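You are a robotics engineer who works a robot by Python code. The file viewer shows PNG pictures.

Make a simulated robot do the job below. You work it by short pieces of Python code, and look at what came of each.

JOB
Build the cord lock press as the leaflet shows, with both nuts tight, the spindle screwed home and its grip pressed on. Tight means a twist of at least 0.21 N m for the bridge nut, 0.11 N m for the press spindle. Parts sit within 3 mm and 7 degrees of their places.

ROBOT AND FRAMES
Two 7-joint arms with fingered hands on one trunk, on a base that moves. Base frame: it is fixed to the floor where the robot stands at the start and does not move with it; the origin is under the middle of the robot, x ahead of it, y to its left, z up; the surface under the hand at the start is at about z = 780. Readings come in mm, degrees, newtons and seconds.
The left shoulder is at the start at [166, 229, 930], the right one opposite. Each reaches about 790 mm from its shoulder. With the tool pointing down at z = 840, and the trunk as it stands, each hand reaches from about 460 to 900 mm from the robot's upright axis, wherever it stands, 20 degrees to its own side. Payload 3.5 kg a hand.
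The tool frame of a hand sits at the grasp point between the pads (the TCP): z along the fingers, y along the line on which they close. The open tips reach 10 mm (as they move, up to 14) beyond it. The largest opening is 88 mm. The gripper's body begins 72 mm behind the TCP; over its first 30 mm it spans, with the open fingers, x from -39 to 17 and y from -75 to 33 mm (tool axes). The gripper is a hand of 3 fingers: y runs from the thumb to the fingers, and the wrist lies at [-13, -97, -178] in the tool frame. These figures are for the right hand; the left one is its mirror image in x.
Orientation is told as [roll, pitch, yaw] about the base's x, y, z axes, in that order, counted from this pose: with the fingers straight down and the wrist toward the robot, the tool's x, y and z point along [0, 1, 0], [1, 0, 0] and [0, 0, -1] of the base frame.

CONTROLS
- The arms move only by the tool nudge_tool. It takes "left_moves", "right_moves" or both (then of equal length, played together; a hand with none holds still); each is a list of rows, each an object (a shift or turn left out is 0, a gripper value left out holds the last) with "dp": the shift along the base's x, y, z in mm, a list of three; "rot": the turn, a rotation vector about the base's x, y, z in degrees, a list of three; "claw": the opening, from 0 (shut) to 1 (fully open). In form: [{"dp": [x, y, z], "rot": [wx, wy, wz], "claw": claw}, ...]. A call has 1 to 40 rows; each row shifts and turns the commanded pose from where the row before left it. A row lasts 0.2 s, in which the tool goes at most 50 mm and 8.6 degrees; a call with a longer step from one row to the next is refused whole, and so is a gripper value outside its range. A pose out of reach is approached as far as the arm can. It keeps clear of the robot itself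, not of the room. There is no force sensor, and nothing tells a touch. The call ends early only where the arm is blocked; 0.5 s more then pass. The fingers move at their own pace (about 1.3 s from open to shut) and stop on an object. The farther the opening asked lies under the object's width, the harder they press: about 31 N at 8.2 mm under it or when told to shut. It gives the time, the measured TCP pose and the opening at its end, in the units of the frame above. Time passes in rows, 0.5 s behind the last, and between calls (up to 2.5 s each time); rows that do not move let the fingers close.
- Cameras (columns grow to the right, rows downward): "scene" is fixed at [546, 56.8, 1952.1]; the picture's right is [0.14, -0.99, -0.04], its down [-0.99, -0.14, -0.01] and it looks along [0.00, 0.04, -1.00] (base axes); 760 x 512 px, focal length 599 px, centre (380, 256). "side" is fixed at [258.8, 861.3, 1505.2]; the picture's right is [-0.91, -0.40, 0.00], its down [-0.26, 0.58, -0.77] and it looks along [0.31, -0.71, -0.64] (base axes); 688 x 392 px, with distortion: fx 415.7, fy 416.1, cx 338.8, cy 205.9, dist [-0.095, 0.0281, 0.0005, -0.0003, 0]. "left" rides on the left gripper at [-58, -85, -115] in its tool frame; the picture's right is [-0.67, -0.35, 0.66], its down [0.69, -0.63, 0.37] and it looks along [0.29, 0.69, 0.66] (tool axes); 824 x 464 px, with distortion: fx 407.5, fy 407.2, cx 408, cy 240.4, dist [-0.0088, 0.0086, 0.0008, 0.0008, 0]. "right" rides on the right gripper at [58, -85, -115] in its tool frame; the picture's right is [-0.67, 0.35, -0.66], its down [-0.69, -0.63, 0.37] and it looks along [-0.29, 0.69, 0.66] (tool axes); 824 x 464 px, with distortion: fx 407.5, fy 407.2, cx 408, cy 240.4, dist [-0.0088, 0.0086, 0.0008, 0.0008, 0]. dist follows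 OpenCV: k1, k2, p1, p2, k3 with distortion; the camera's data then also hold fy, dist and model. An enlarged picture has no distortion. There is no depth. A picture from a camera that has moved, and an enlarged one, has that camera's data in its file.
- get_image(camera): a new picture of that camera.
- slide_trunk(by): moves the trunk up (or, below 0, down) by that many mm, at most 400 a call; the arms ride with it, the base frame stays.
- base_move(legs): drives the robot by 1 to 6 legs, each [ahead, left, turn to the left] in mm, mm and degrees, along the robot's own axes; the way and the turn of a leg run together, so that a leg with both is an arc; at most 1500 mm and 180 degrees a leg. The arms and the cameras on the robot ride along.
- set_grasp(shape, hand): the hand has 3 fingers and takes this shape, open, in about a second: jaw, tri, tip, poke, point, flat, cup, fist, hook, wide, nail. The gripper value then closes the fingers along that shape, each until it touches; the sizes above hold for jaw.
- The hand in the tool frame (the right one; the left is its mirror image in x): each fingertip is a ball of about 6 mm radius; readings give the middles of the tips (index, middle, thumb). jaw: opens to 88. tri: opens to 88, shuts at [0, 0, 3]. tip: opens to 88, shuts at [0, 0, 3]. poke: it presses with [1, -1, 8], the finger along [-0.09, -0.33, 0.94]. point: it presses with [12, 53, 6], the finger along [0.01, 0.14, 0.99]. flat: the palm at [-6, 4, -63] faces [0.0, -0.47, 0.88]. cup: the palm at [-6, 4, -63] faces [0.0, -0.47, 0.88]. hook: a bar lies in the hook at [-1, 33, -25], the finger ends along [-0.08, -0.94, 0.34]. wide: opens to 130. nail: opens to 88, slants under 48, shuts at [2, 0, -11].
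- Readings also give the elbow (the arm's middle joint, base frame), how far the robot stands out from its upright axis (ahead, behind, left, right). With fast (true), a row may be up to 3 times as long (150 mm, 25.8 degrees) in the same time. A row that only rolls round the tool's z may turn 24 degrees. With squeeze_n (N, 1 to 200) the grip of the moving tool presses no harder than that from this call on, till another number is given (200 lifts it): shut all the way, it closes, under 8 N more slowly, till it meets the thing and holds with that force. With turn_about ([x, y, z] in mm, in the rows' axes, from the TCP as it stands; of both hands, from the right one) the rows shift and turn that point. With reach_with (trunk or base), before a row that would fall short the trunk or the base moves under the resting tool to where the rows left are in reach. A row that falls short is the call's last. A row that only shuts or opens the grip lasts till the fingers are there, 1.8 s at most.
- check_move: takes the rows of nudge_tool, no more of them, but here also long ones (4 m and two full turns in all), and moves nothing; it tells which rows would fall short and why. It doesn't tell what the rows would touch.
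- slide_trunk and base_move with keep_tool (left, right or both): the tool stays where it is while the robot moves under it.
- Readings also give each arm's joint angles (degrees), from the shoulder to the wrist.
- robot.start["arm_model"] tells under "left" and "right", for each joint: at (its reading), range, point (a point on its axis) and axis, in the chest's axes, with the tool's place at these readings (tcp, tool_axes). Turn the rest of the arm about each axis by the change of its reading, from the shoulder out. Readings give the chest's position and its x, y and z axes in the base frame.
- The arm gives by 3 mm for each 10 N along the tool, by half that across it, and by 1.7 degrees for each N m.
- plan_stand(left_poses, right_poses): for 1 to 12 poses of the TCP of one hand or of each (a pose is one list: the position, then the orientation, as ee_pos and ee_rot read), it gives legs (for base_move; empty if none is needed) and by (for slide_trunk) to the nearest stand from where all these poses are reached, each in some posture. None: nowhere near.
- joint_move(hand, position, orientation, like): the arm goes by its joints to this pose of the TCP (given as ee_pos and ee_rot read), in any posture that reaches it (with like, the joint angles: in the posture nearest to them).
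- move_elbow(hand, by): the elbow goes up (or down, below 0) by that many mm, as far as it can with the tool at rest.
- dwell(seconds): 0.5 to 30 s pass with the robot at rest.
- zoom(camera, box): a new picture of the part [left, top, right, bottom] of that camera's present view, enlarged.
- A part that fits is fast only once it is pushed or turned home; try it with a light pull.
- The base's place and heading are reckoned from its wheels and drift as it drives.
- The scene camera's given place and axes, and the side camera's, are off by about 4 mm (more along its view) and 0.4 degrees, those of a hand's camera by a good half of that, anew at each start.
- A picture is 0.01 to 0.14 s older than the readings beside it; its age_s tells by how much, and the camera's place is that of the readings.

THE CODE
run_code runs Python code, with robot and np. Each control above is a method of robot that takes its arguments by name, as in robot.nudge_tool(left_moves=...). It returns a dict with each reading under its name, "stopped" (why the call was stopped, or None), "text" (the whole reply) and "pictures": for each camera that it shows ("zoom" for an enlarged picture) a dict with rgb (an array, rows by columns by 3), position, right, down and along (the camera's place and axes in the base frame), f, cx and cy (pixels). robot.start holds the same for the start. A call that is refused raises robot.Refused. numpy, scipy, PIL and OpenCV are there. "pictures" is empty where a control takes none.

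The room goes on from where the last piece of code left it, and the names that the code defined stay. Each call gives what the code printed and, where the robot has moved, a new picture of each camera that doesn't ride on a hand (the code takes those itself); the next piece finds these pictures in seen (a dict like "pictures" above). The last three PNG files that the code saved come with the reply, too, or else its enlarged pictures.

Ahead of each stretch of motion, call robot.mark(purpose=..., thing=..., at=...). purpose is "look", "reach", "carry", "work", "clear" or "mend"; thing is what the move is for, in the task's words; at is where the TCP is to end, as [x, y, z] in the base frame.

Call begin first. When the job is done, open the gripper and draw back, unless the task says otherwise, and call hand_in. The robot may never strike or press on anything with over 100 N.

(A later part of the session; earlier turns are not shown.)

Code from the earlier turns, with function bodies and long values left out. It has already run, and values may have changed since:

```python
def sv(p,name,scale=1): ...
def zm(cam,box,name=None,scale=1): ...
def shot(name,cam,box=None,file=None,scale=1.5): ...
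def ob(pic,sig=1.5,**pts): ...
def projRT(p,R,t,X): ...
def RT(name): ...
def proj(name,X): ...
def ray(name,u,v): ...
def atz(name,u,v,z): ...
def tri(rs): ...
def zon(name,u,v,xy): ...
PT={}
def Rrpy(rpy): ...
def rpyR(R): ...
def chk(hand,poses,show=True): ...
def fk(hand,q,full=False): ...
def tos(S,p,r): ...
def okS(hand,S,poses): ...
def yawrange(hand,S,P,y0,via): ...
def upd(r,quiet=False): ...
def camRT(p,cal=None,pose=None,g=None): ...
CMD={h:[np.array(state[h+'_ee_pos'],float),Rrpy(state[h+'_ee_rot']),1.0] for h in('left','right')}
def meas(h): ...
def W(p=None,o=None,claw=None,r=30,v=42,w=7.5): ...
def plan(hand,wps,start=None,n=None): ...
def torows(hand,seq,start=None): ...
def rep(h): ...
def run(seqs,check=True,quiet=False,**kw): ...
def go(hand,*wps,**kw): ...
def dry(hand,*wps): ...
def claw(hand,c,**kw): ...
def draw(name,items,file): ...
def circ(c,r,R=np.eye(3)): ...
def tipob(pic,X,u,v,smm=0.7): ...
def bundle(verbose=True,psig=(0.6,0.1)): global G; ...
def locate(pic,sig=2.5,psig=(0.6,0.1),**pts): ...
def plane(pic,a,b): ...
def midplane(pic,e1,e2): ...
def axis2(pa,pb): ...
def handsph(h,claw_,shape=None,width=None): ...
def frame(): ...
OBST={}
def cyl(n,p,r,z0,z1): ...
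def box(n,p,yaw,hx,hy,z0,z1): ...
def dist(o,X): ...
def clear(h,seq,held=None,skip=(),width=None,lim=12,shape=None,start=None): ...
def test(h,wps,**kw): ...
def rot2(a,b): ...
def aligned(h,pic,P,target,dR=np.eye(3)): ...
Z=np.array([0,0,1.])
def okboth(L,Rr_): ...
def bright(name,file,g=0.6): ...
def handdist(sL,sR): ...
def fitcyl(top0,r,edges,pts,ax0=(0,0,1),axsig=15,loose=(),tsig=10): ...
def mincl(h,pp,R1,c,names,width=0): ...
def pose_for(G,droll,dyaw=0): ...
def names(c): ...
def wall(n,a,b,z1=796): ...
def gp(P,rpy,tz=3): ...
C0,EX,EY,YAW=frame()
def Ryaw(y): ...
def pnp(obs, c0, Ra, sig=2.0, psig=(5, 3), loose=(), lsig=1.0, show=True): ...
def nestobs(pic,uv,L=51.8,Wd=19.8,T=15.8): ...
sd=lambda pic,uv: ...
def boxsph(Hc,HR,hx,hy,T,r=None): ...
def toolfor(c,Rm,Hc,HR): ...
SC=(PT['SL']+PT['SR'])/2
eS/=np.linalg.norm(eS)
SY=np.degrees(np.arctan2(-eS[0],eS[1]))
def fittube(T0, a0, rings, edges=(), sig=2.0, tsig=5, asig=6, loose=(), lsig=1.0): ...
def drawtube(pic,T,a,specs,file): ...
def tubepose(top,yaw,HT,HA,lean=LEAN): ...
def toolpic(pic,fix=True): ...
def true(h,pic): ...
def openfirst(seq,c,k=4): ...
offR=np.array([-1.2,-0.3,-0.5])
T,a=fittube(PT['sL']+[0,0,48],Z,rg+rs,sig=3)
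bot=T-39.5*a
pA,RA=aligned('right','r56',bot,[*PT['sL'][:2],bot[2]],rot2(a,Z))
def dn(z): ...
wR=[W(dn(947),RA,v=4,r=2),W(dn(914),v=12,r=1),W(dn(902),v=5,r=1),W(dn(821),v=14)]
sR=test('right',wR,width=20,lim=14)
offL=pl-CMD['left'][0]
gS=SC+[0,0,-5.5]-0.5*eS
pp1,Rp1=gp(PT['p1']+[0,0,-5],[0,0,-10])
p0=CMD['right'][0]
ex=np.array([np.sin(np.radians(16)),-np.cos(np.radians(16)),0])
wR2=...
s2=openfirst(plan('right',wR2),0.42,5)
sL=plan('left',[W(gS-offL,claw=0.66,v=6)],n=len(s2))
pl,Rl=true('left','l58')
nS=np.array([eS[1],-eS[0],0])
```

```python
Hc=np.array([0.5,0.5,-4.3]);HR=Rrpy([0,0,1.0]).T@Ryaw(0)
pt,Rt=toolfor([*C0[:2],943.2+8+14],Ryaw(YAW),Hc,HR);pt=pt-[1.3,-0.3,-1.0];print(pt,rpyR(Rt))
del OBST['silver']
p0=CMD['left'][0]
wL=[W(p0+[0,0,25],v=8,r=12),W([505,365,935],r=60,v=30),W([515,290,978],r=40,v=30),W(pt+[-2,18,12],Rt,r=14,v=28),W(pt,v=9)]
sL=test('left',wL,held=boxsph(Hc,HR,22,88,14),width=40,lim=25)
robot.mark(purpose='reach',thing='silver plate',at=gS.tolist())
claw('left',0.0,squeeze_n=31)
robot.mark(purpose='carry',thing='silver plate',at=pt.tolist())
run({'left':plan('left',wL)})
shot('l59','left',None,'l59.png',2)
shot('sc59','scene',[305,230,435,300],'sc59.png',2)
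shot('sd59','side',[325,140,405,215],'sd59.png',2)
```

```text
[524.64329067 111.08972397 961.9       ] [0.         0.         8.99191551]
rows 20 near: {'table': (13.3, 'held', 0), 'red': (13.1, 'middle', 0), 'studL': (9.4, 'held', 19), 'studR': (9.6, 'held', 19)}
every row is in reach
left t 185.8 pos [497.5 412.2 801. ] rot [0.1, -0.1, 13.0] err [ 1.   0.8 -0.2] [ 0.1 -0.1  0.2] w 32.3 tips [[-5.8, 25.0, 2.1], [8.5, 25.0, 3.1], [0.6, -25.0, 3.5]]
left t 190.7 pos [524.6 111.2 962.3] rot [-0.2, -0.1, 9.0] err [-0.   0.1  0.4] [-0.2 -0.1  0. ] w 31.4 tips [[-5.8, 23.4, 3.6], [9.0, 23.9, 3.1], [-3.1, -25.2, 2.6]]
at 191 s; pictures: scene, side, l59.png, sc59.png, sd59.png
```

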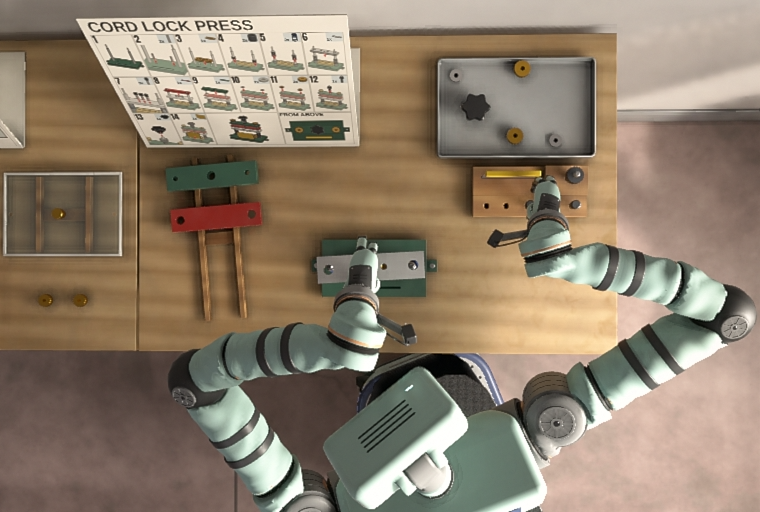

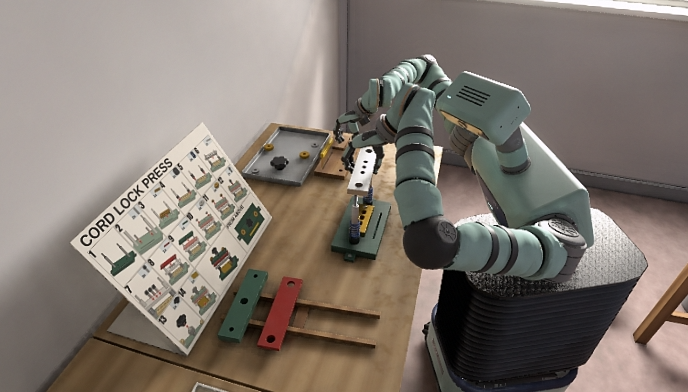

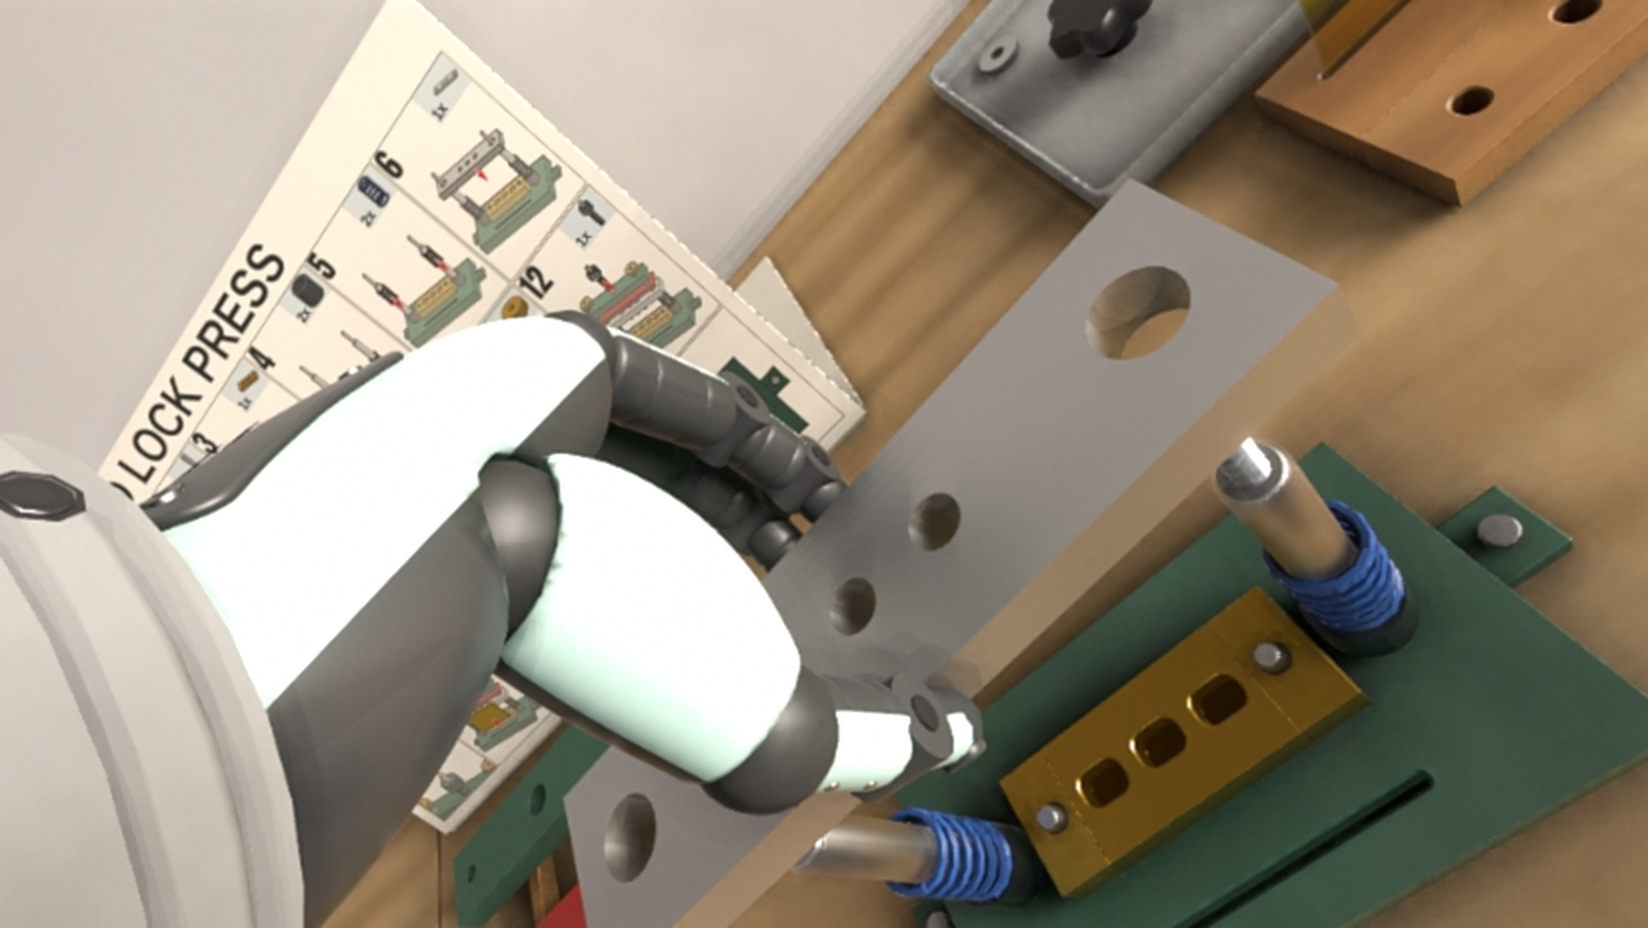

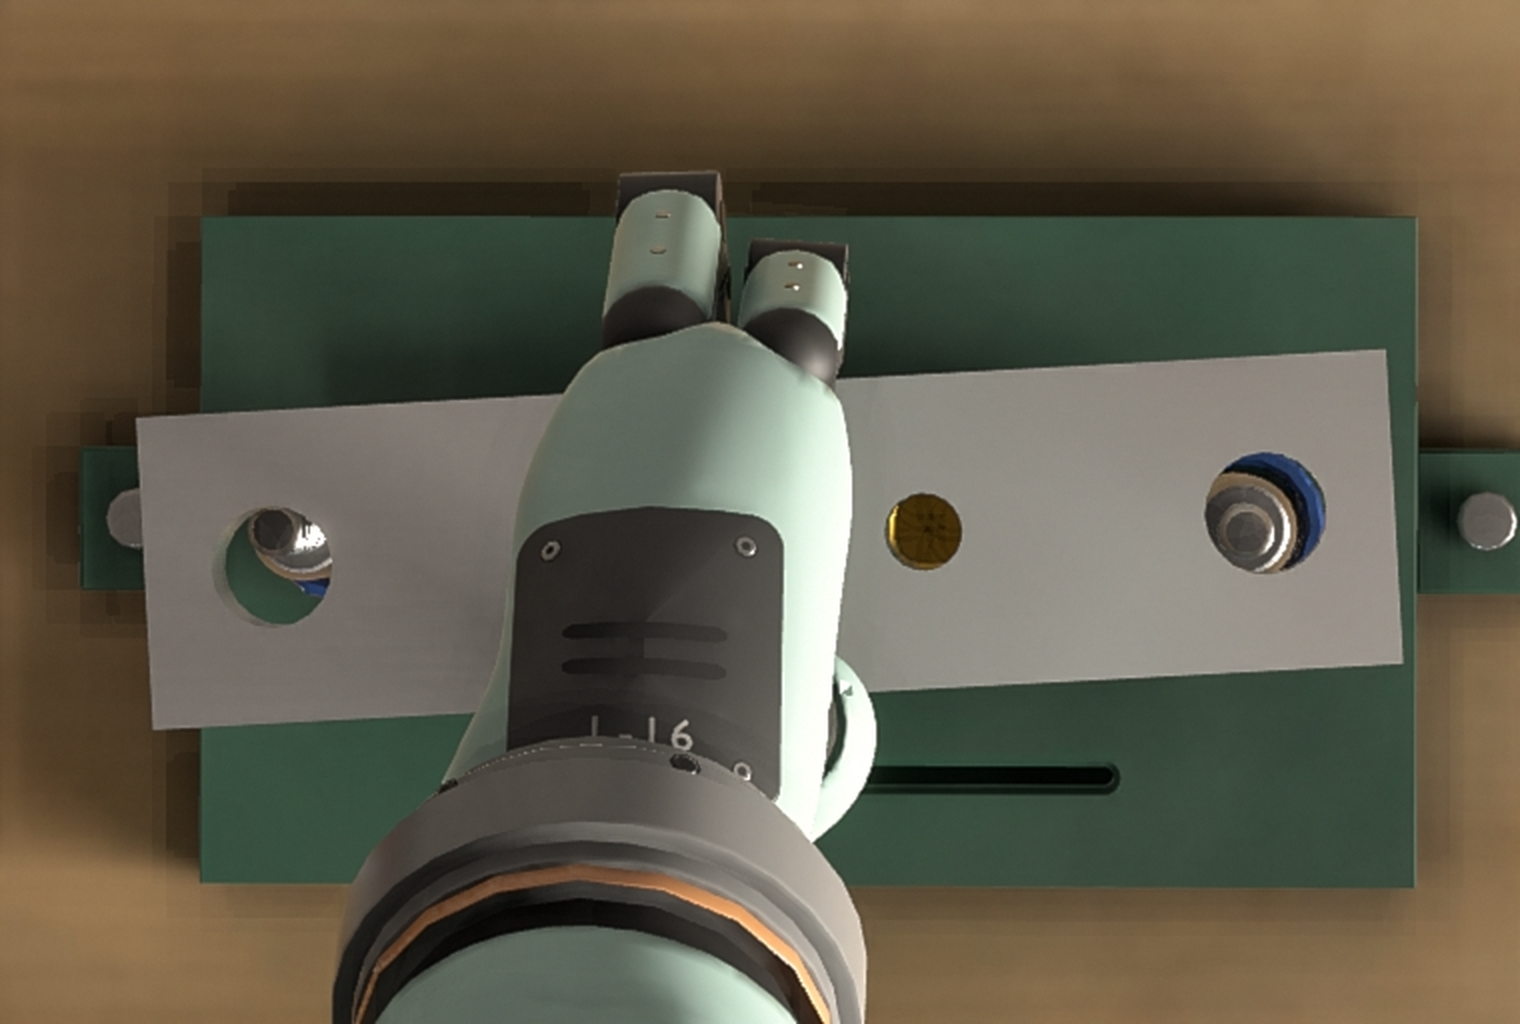

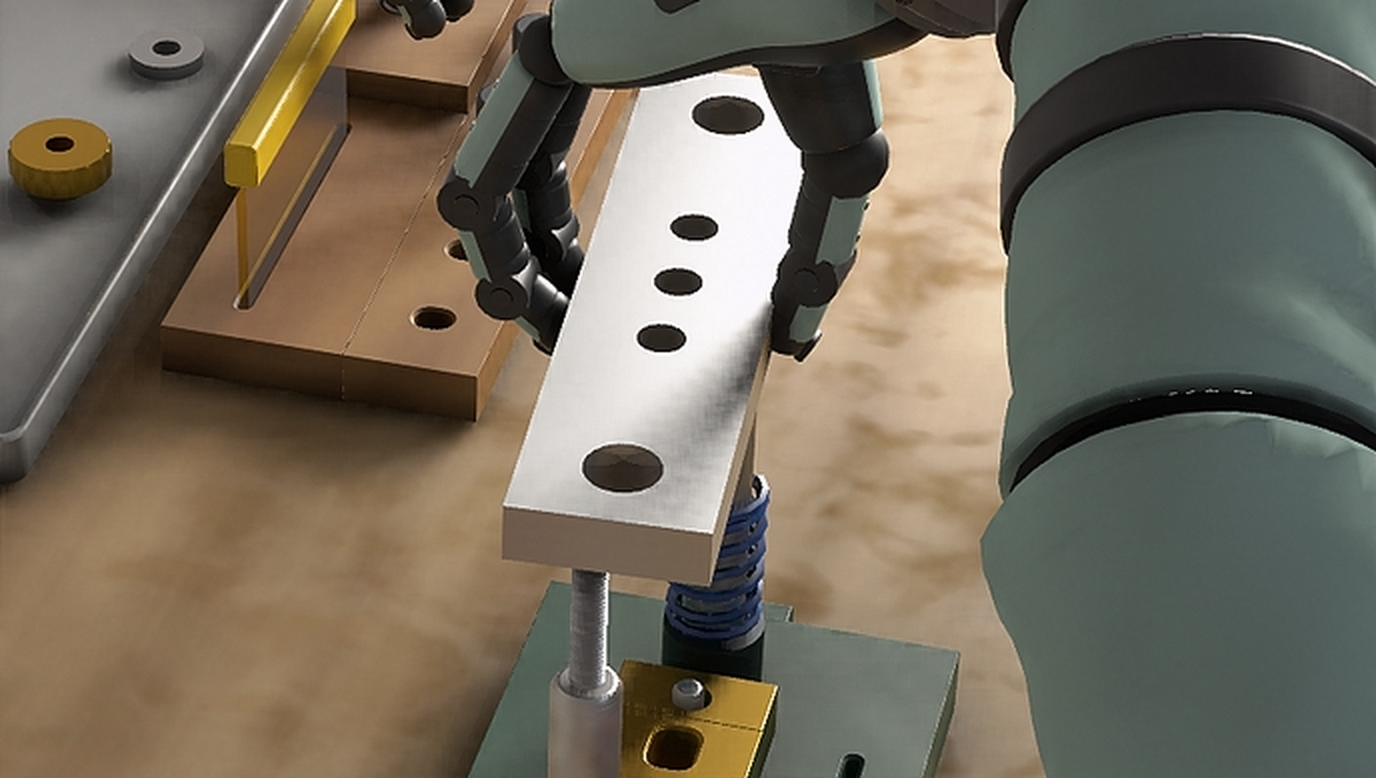

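```python
locate('l59',2.5,(1.2,0.15),bFR=(1322,442),dR=(1268,654),dL=(1047,816),w2=(997,53))
def P_(pic,**k):
    T_=k.pop('T',14)
    M=dict(hL=(0,70,0),hR=(0,-70,0),FL=(22,88,0),NL=(-22,88,0),FR=(22,-88,0),NR=(-22,-88,0),FLb=(22,88,-T_),NLb=(-22,88,-T_),NRb=(-22,-88,-T_),FRb=(22,-88,-T_),pL=(0,22,0),pM=(0,0,0),pR=(0,-22,0))
    return [(pic,M[n],uv) for n,uv in k.items()]
o=P_('sc59',hL=(272,566),hR=(1266,513),FL=(136,418),NL=(154,730),FR=(1385,349),NR=(1403,663),pR=(924,531))+P_('sd59',hL=(623,468),hR=(728,115),pL=(661,338),pM=(678,282),pR=(694,227),FL=(503,507),NL=(713,534),FLb=(503,559),NLb=(711,585))
ol=P_('l59',hR=(1138,312),hL=(630,837),pR=(934,521),pM=(852,606),FR=(1131,178),NR=(1338,284),FL=(564,797))
c59,R59=pnp(o+ol,C0+[0,0,166],Ryaw(YAW+3),loose=['l59'],lsig=0.7)
print(c59+R59@[0,0,-14]-C0)
draw('sc59',[(circ(PT[k],3),'cyan') for k in('sL','sR')],'a.png')
```

```text
locate [ 1.57 -0.76 -0.49] res [ 0.8 -0.5 -0.5  0.4 -0.4 -0.4  0.1 -0.2]
c [525.53 108.62 966.94] rpy [-0.88  0.71 11.39] sd [0.09 0.1  0.2  0.16 0.47 0.06] res [ 0.3  1.2 -0.6 -0.7  0.8  1.1  0.3  0.7 -0.4 -0.8 -0.2 -0.8 -0.6  0.1 -0.6  0.2  1.  -0.6  0.3 -0.1  0.4 -0.3  0.8 -0.1 -0.6  0.1 -1.  -0.6 -0.5
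  0.5 -0.9  0.4 -0.7  0.6 -0.6 -1.1 -0.5  0.6 -0.4  0.2  0.6  0.1  1.2 -0.1  0.3 -0.8] off [0.2 0.7 0.1]
[ -0.9534789   -2.9916071  153.99152622]
at 191 s; pictures: a.png
```

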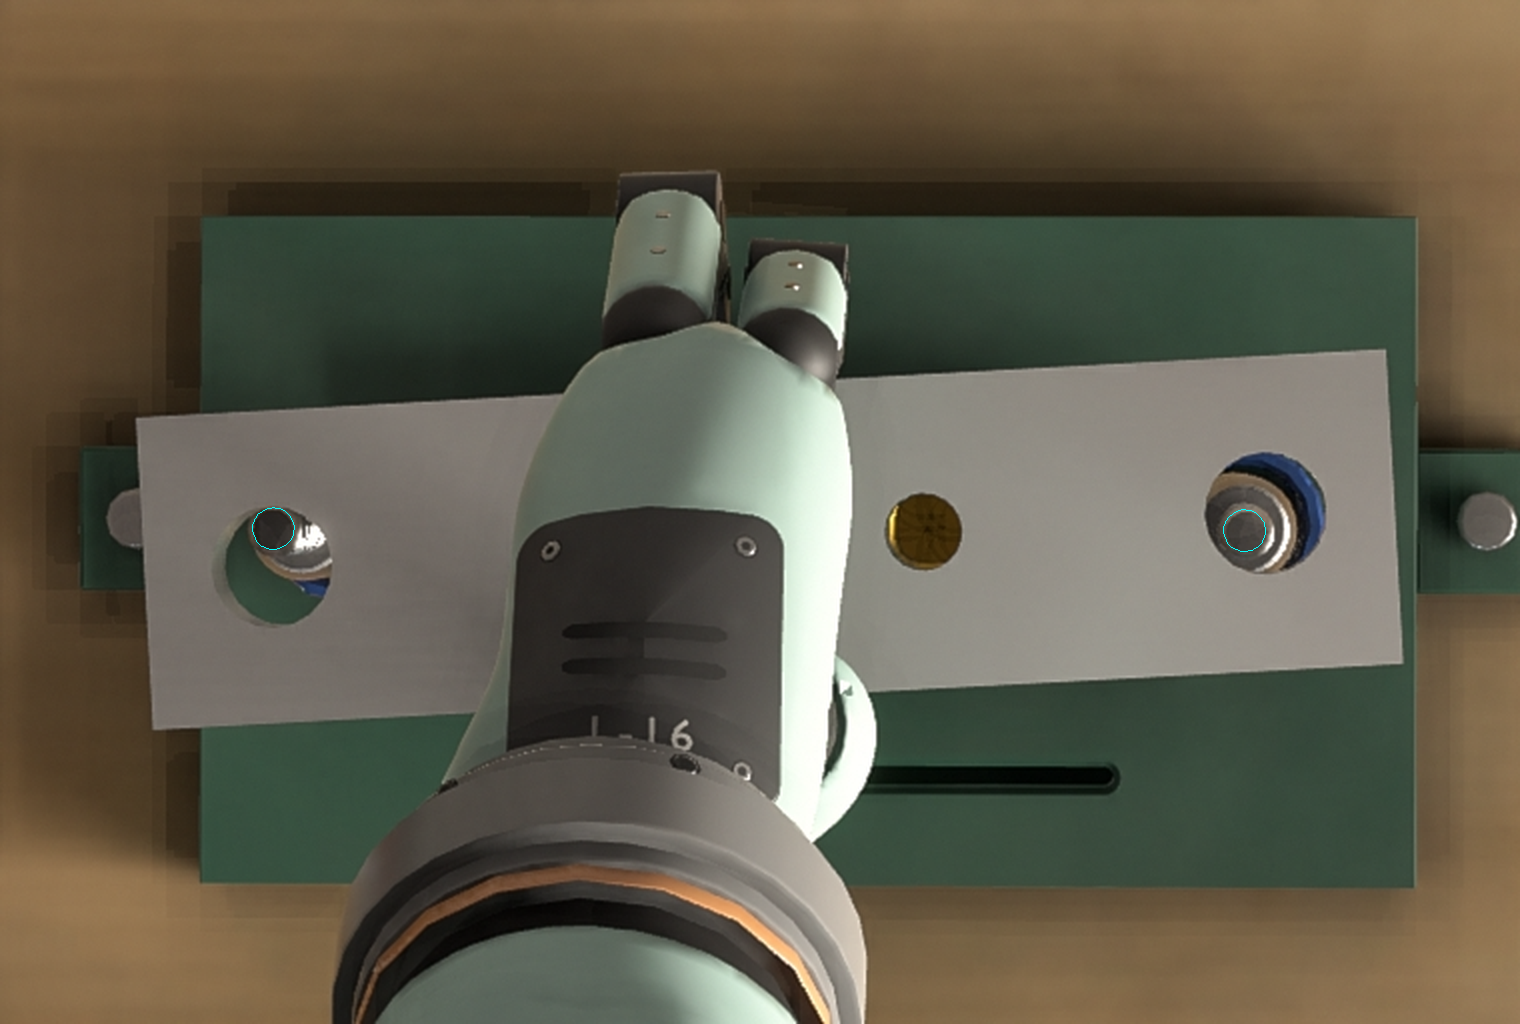

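```python
def plate_to(pic,c,Rm,T,zb):
    b=c+Rm@[0,0,-T]
    return aligned('left',pic,b,[C0[0],C0[1],zb],Ryaw(YAW)@Rm.T)
pA,RA=plate_to('l59',c59,R59,14,949)
robot.mark(purpose='carry',thing='silver plate',at=(pA-[0,0,36]).tolist())
go('left',W(pA,RA,v=3,w=1.8,r=2),W(pA-[0,0,36],v=9))
shot('l60','left',None,'l60.png',2)
shot('sc60','scene',[305,230,435,300],'sc60.png',2)
shot('sd60','side',[325,150,405,225],'sd60.png',2)
```

```text
left t 192.6 pos [527.  113.3 920.8] rot [0.9, -1.0, 5.7] err [ 1.4 -0.6 -1.2] [ 0.  -0.3  0.1] w 31.1 tips [[-5.8, 23.4, 3.6], [9.5, 24.8, 3.2], [-2.4, -24.5, 3.8]]
at 193 s; pictures: scene, side, l60.png, sc60.png, sd60.png
```

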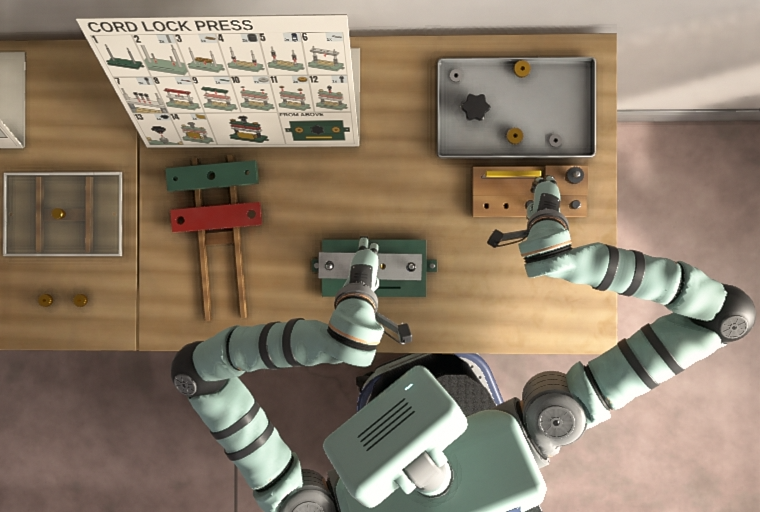

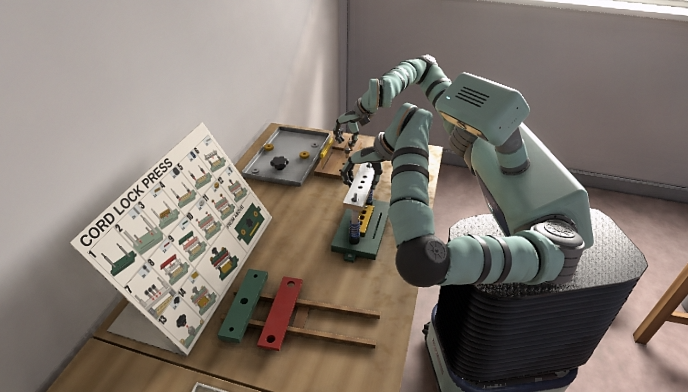

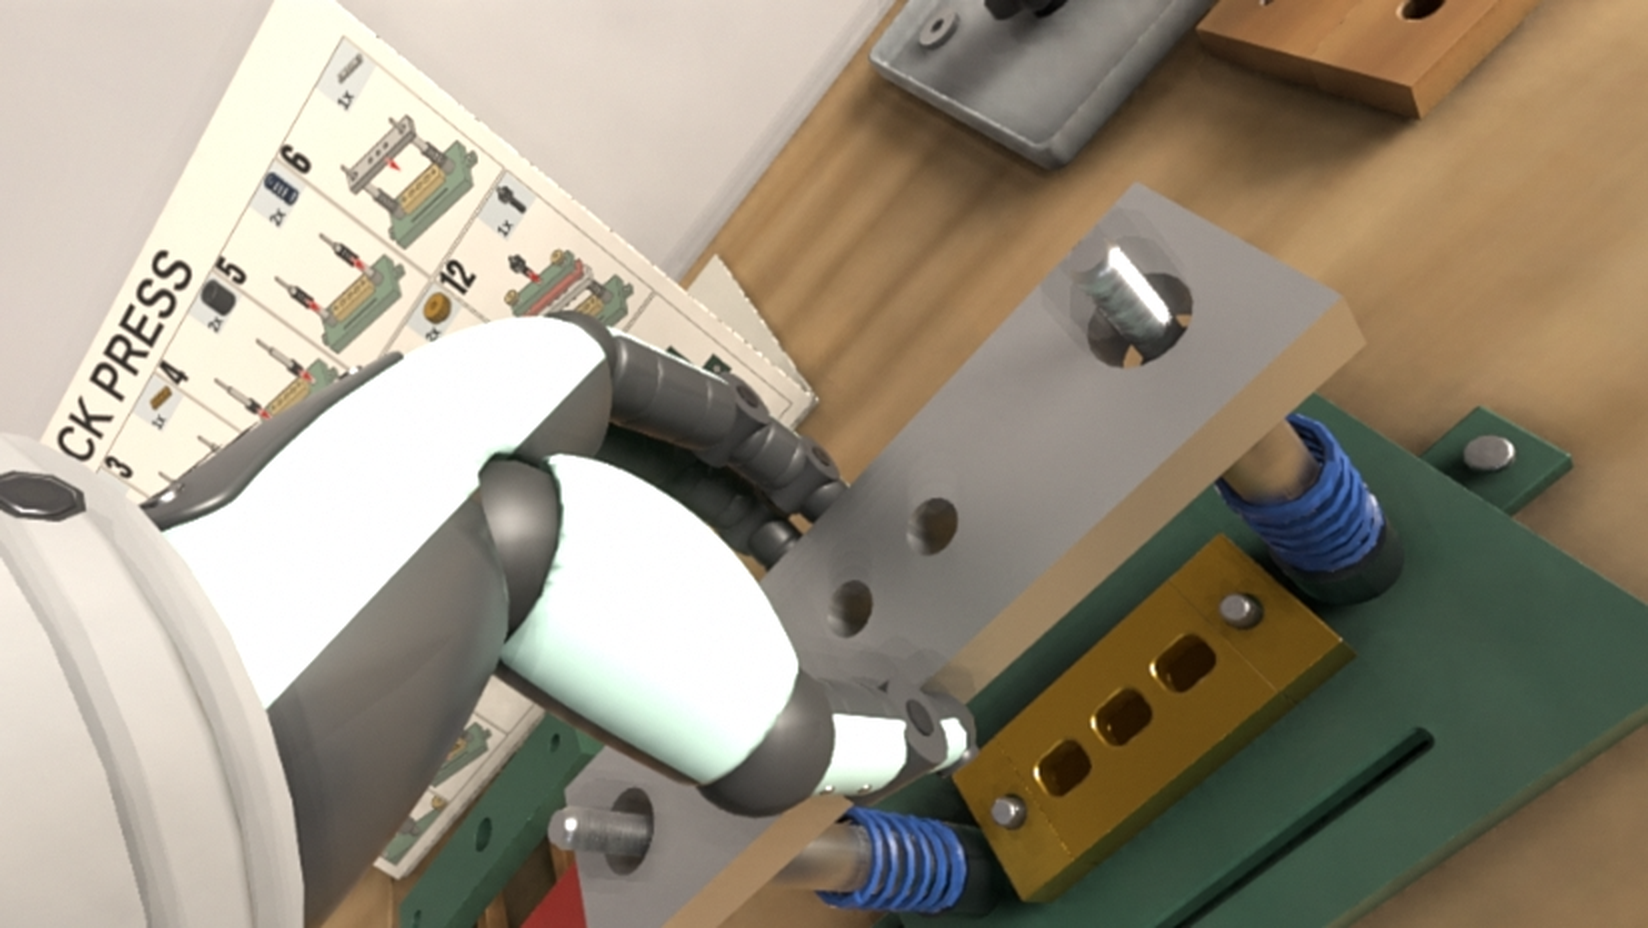

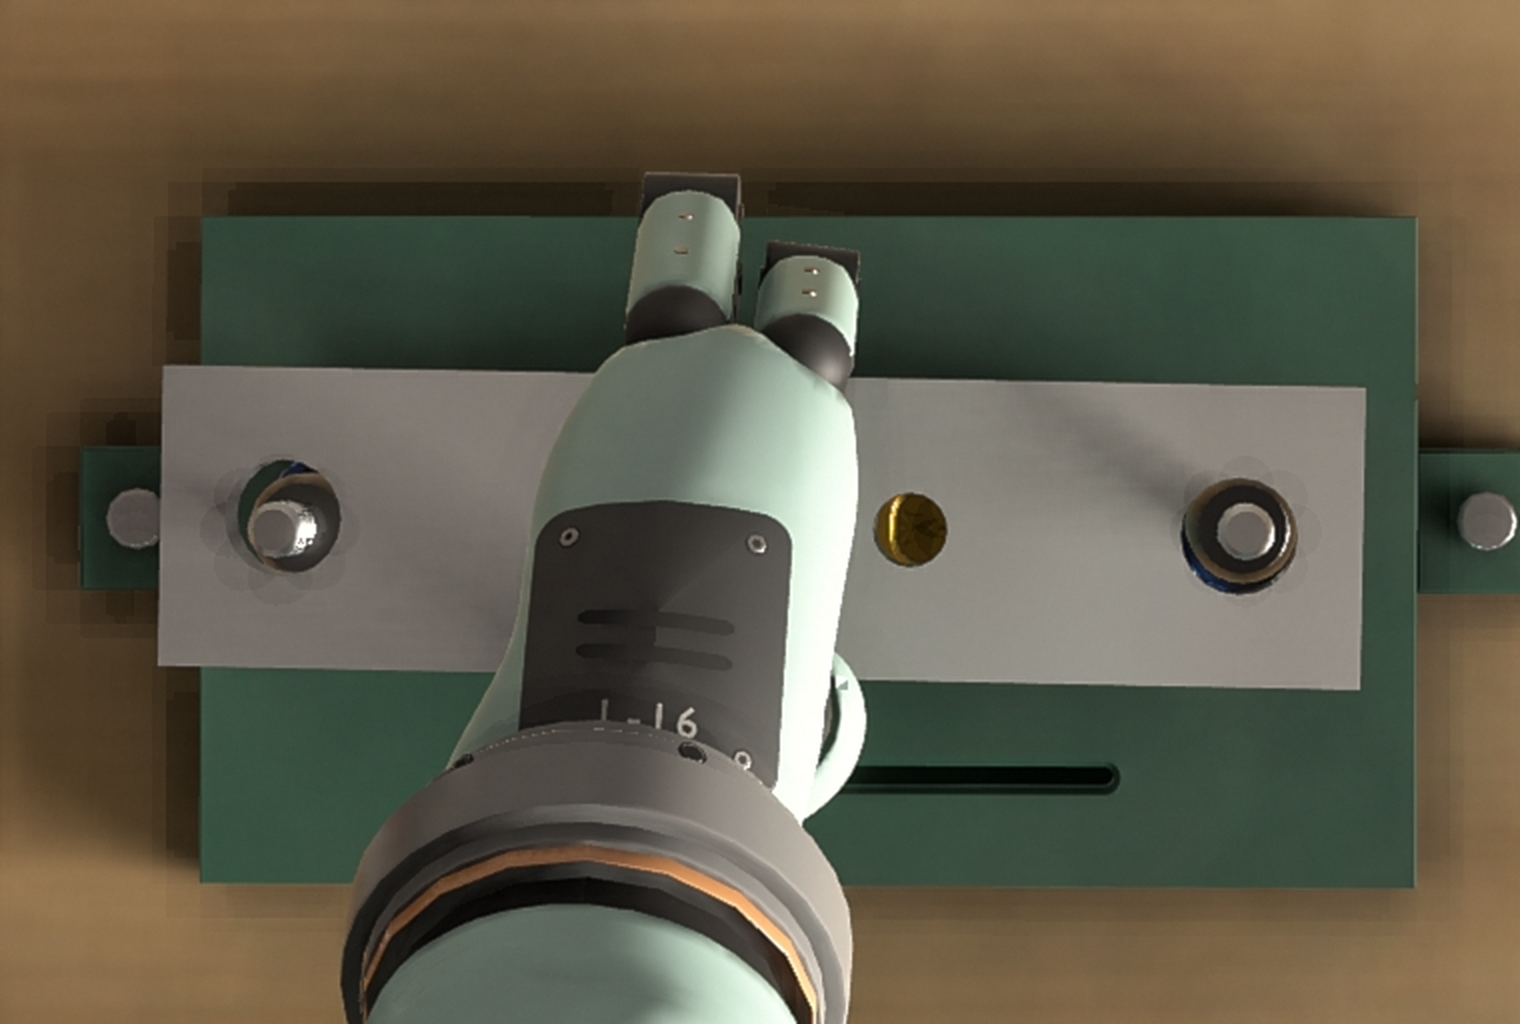

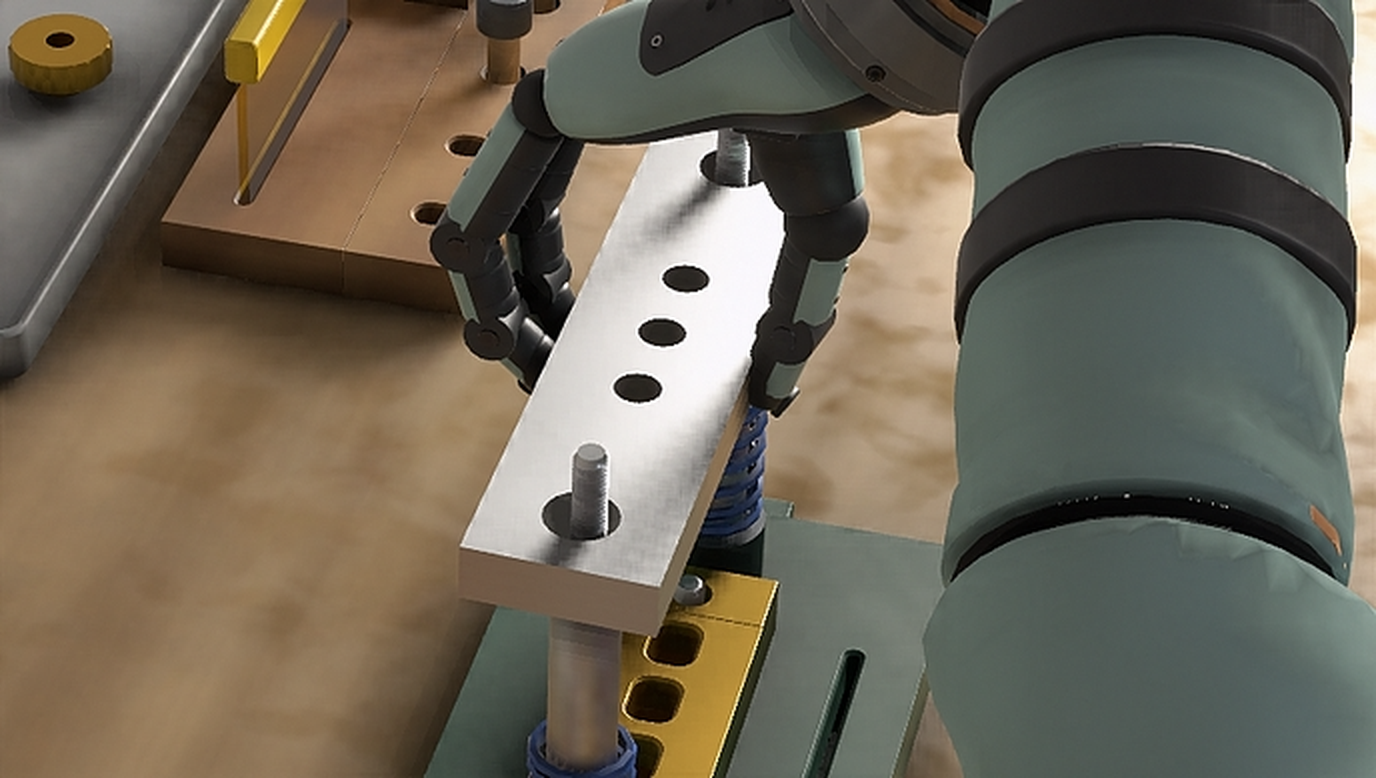

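```python
locate('l60',2.5,(1.2,0.15),dR=(1236,607),dL=(1005,810),w2=(937,28))
o=P_('sc60',hL=(283,517),hR=(1239,535),FL=(163,365),NL=(158,665),FR=(1366,388),NR=(1360,690),pR=(910,529))+P_('sd60',hL=(581,516),pL=(637,388),pM=(662,332),pR=(685,278),FL=(460,546),NL=(659,587),FLb=(461,598),NLb=(657,636))
ol=P_('l60',hR=(1140,320),hL=(628,830),pR=(932,526),pM=(850,608),FR=(1136,181),NR=(1341,297),NRb=(1366,343),FL=(566,789))
c60,R60=pnp(o+ol,C0+[0,0,128],Ryaw(YAW),loose=['l60'],lsig=0.7)
b=c60+R60@[0,0,-14];print(b-C0,b[2])
pA,RA=plate_to('l60',c60,R60,14,912)
print(pA-CMD['left'][0])
```

```text
locate [ 0.65 -0.1   0.66] res [ 0.4  0.5 -0.5 -0.1  0.  -1. ]
c [526.58 112.09 926.29] rpy [ 0.04 -0.53  6.98] sd [0.09 0.1  0.23 0.16 0.48 0.07] res [ 0.2 -0.1 -0.3  0.4  0.5 -0.2  0.2 -0.4 -0.6 -0.3 -0.5 -0.5 -0.1  0.1  0.3 -0.2  0.5  0.   0.3  0.3  0.6  0.6  0.1  0.1  0.4 -0.6 -0.9 -0.6 -0.1
  0.2 -1.1 -0.   0.5  0.1  0.   0.1  0.   0.3 -0.1  0.4  0.7 -1.   0.3  0.2 -0.1  0.3] off [ 0.7  0.6 -0.1]
[  0.34505133   0.75503817 113.33988704] 912.2942629458129
[-0.28186212 -0.71981565 -0.3052348 ]
at 193 s; pictures: none, as the robot has not moved
```

```python
robot.mark(purpose='carry',thing='silver plate',at=(pA-[0,0,54]).tolist())
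go('left',W(pA,RA,v=1.5,w=1.0,r=0.3),W(pA-[0,0,10],v=3,r=1),W(pA-[0,0,54],v=8))
shot('l61','left',None,'l61.png',2)
shot('sd61','side',[325,170,405,245],'sd61.png',2)
```

```text
left t 195.2 pos [525.4 111.7 869.8] rot [0.9, -0.5, 6.7] err [ 0.1 -1.5  2.1] [ 0.1 -0.3  0.1] w 31.3 tips [[-6.1, 25.0, 3.5], [8.4, 24.8, 2.5], [-1.1, -25.4, 2.5]]
at 195 s; pictures: scene, side, l61.png, sd61.png
```

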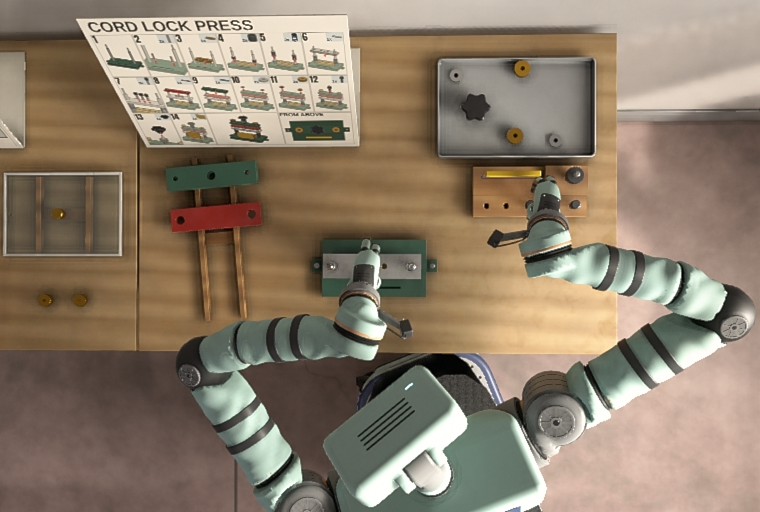

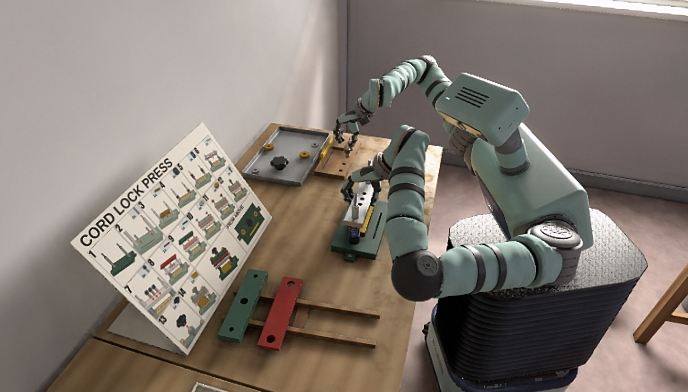

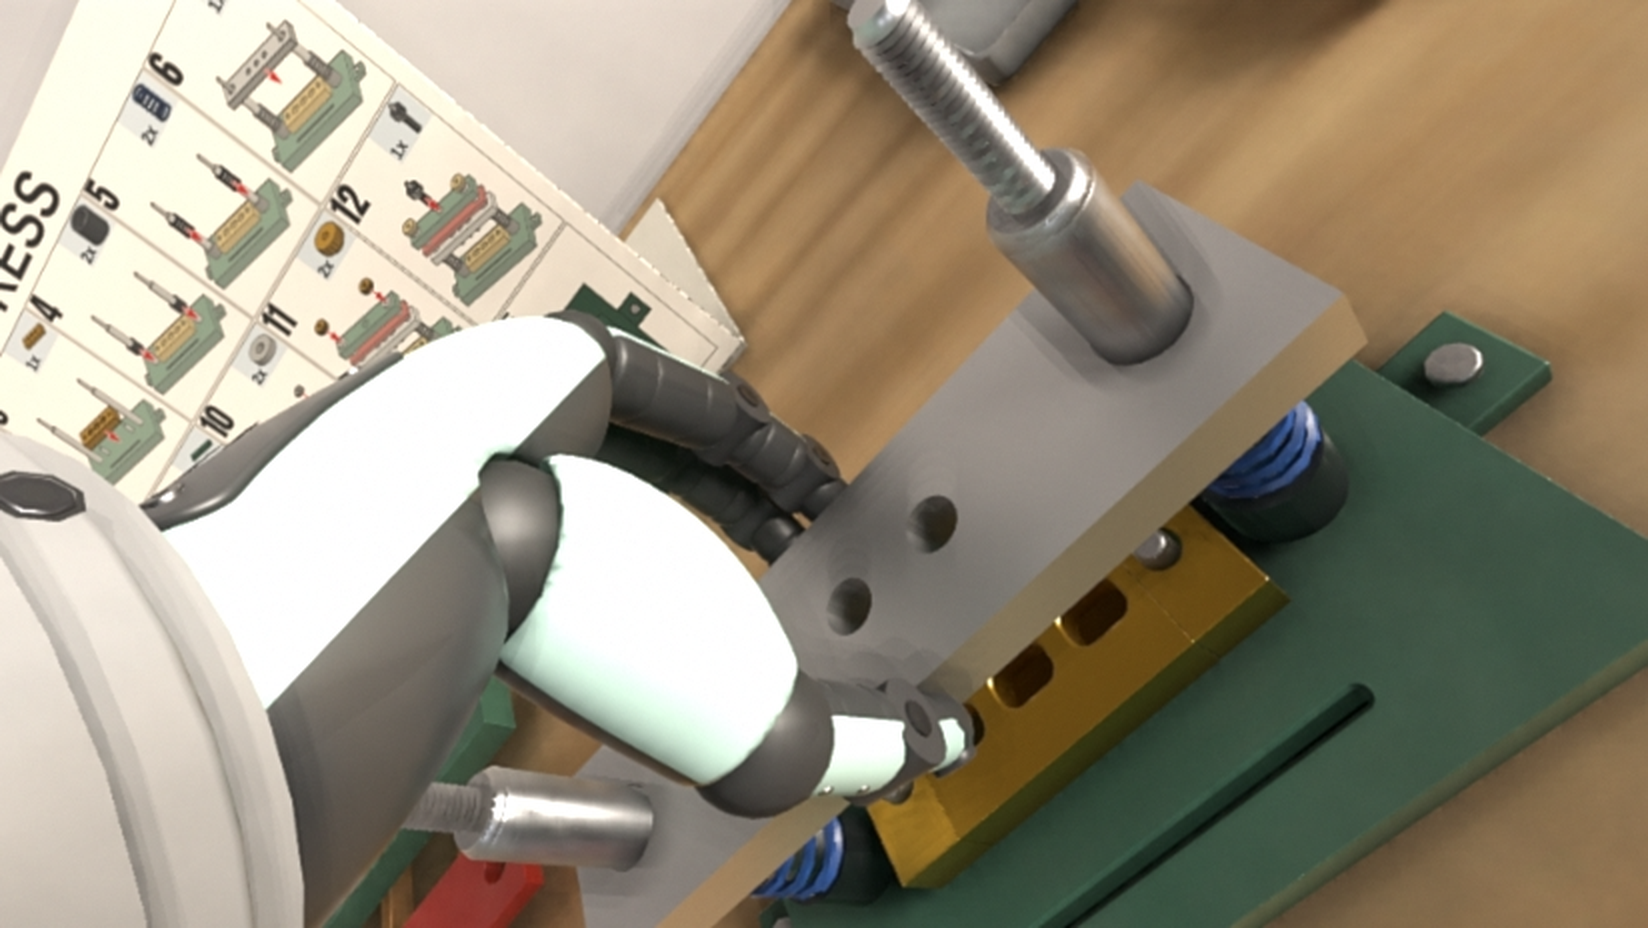

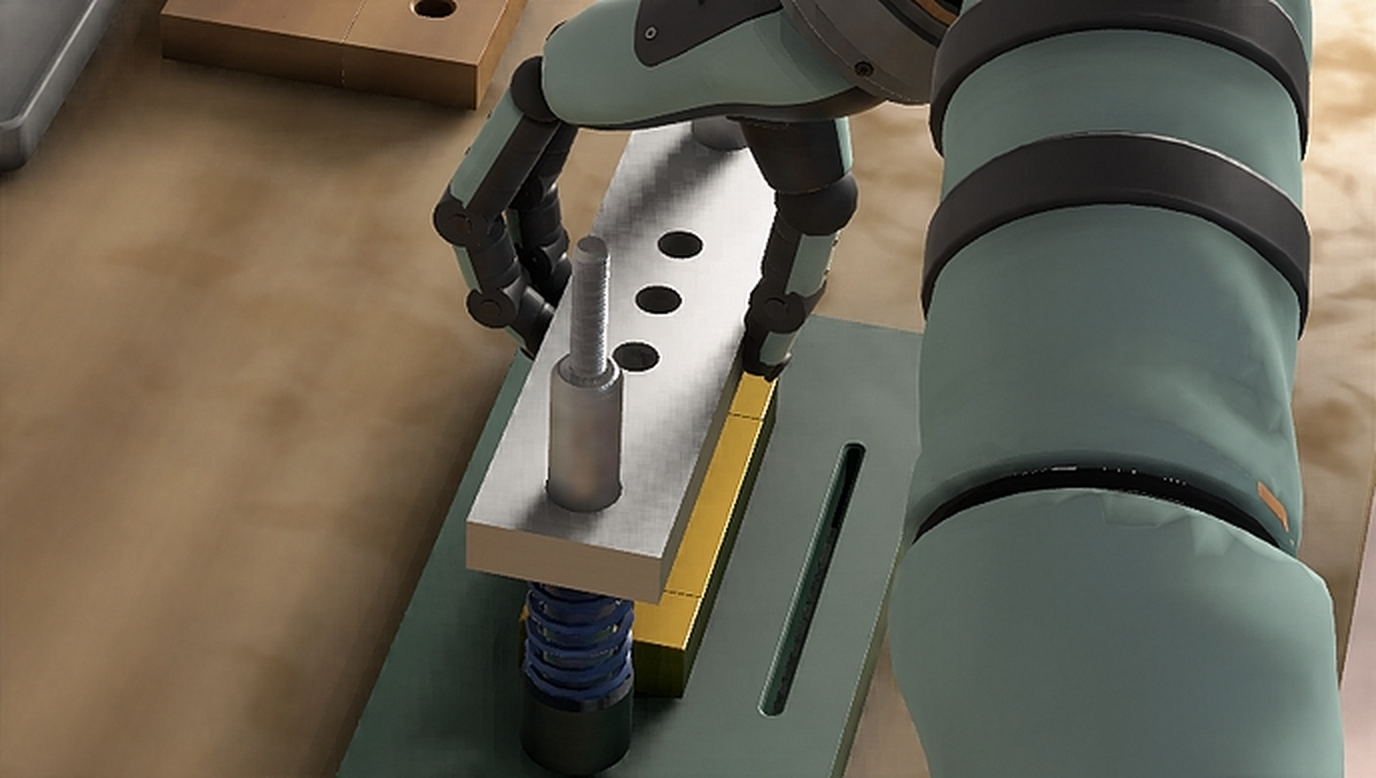

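```python
c61,R61=pnp(P_('sd61',pL=(635,356),pM=(658,299),pR=(680,244),FL=(467,521),NL=(661,558),FLb=(467,569),NLb=(659,604))+P_('l61',pR=(931,523),pM=(849,606),FR=(1139,180),NR=(1342,295),NRb=(1367,341)),C0+[0,0,73],Ryaw(YAW),loose=['l61'])
print('top of head at',atz('r58',568,610,PT['p1'][2]),PT['p1'],toolpic('r58',False)[0]-CMD['right'][0])
for H in(10,11,12):
    T,a=fittube(PT['p1'],Z,[('r58',7,0,[(496,600),(520,540),(565,524),(625,568),(520,670)]),('r58',8,1,[(643,620),(548,518),(600,537)]),('r58',8,H,[(409,630),(430,570),(440,718),(500,740)])],[('r58',8,[(490,536)]),('r58',4.9,[(365,635),(400,621),(380,742),(435,722)])])
```

```text
c [525.76 112.28 876.19] rpy [-0.01  0.33  7.79] sd [0.34 0.78 0.67 0.28 0.56 0.19] res [ 0.2  0.3 -0.   0.4 -0.1  0.4 -0.1 -0.  -0.1 -0.5 -0.2 -0.3 -0.   0.3  0.1  0.4 -0.  -0.1 -0.8 -0.   0.3 -0.9  0.3  0.6] off [ 0.6  0.9 -0.7]
top of head at [ 682.40708848 -163.00785441  823.07917738] [ 681.63063447 -163.23147577  823.07917738] [ 0.21073011 -0.21096029 -0.08541682]
top [ 678.01 -158.88  831.56] tilt xy [ 2.9 -2.5] sd [0.4  0.36 0.79] [0.6 0.6] res [-0.4 -0.1  0.8  0.8 -0.9  1.3 -0.9  0.1  1.2  0.9  2.4 -0.4  0.  -2.2 -2.5 -2.  -2.3] off []
top [ 679.2  -159.98  829.36] tilt xy [ 2.1 -1.4] sd [0.41 0.36 0.8 ] [0.6 0.6] res [-0.3  0.2  0.9  0.4 -0.3  0.9 -0.7 -0.4 -0.1  0.8  1.5  0.3  0.6 -1.4 -1.9 -1.5 -1.6] off []
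top [ 680.26 -160.94  827.41] tilt xy [ 1.2 -0.3] sd [0.43 0.38 0.82] [0.6 0.6] res [-0.3  0.4  1.   0.   0.   0.6 -0.5 -0.8 -1.1  0.8  0.8  1.   1.  -0.7 -1.3 -1.  -1. ] off []
at 195 s; pictures: none, as the robot has not moved
```

```python
box('silverP',C0,YAW,22,88,861,875.5)
RC=(PT['RL']+PT['RR'])/2;eR=PT['RL']-PT['RR'];eR/=np.linalg.norm(eR);RY=np.degrees(np.arctan2(-eR[0],eR[1]))
offR=np.array([-0.6,-0.3,-0.3])
pp1,Rp1=gp([682.0,-163.1,823.1-6],[0,0,-10])
p0=CMD['left'][0]
robot.mark(purpose='clear',thing='silver plate',at=(p0+[0,0,100]).tolist())
claw('left',0.64)
wL=[W(p0+[0,0,35],v=16,r=15),W(p0+[0,8,108],[0,0,9],v=30,r=25),W([545,290,965],[0,0,RY],r=60),W(RC+[0,-15,75],claw=0.66,r=20),W(RC+[0,0,45],v=20)]
sL=plan('left',wL);clear('left',sL,lim=20)
sR=plan('right',[W(pp1-offR,v=5)],n=len(sL));clear('right',sR)
robot.mark(purpose='reach',thing='first punch (right hand), red plate (left hand)',at=pp1.tolist())
run({'left':sL,'right':sR})
shot('r62','right',[300,230,480,370],'r62.png',2)
shot('sd62','side',[325,160,405,245],'sd62.png',2)
shot('sc62','scene',[305,230,435,300],'sc62.png',2)
```

```text
left t 196.6 pos [526.2 112.8 867. ] rot [0.9, -0.5, 6.5] err [ 0.9 -0.4 -0.7] [ 0.1 -0.3 -0.1] w 57.4 tips [[-5.2, 34.0, 4.0], [8.7, 34.1, 3.9], [0.9, -35.8, 1.7]]
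rows 16 near: {'silverP': (5.3, 'index', 1)}
rows 16 near: {'p1': (5.3, 'thumb', 15), 'guard': (9.0, 'index', 15)}
left t 200.8 pos [576.8 429.9 843.9] rot [0.1, -0.1, 12.9] err [ 0.4  0.1 -0.2] [ 0.1 -0.1  0. ] w 58.6 tips [[-4.9, 35.0, 3.7], [9.0, 35.7, 4.6], [-0.1, -36.0, 2.9]]
right t 200.8 pos [ 683.  -163.3  820.7] rot [-0.1, -0.2, -10.2] err [ 0.4 -0.5  0.3] [-0.1 -0.2 -0.2] w 29.1 tips [[7.1, 20.9, 3.5], [-8.0, 19.8, 2.4], [0.1, -21.2, 2.3]]
at 201 s; pictures: scene, side, r62.png, sd62.png, sc62.png
```

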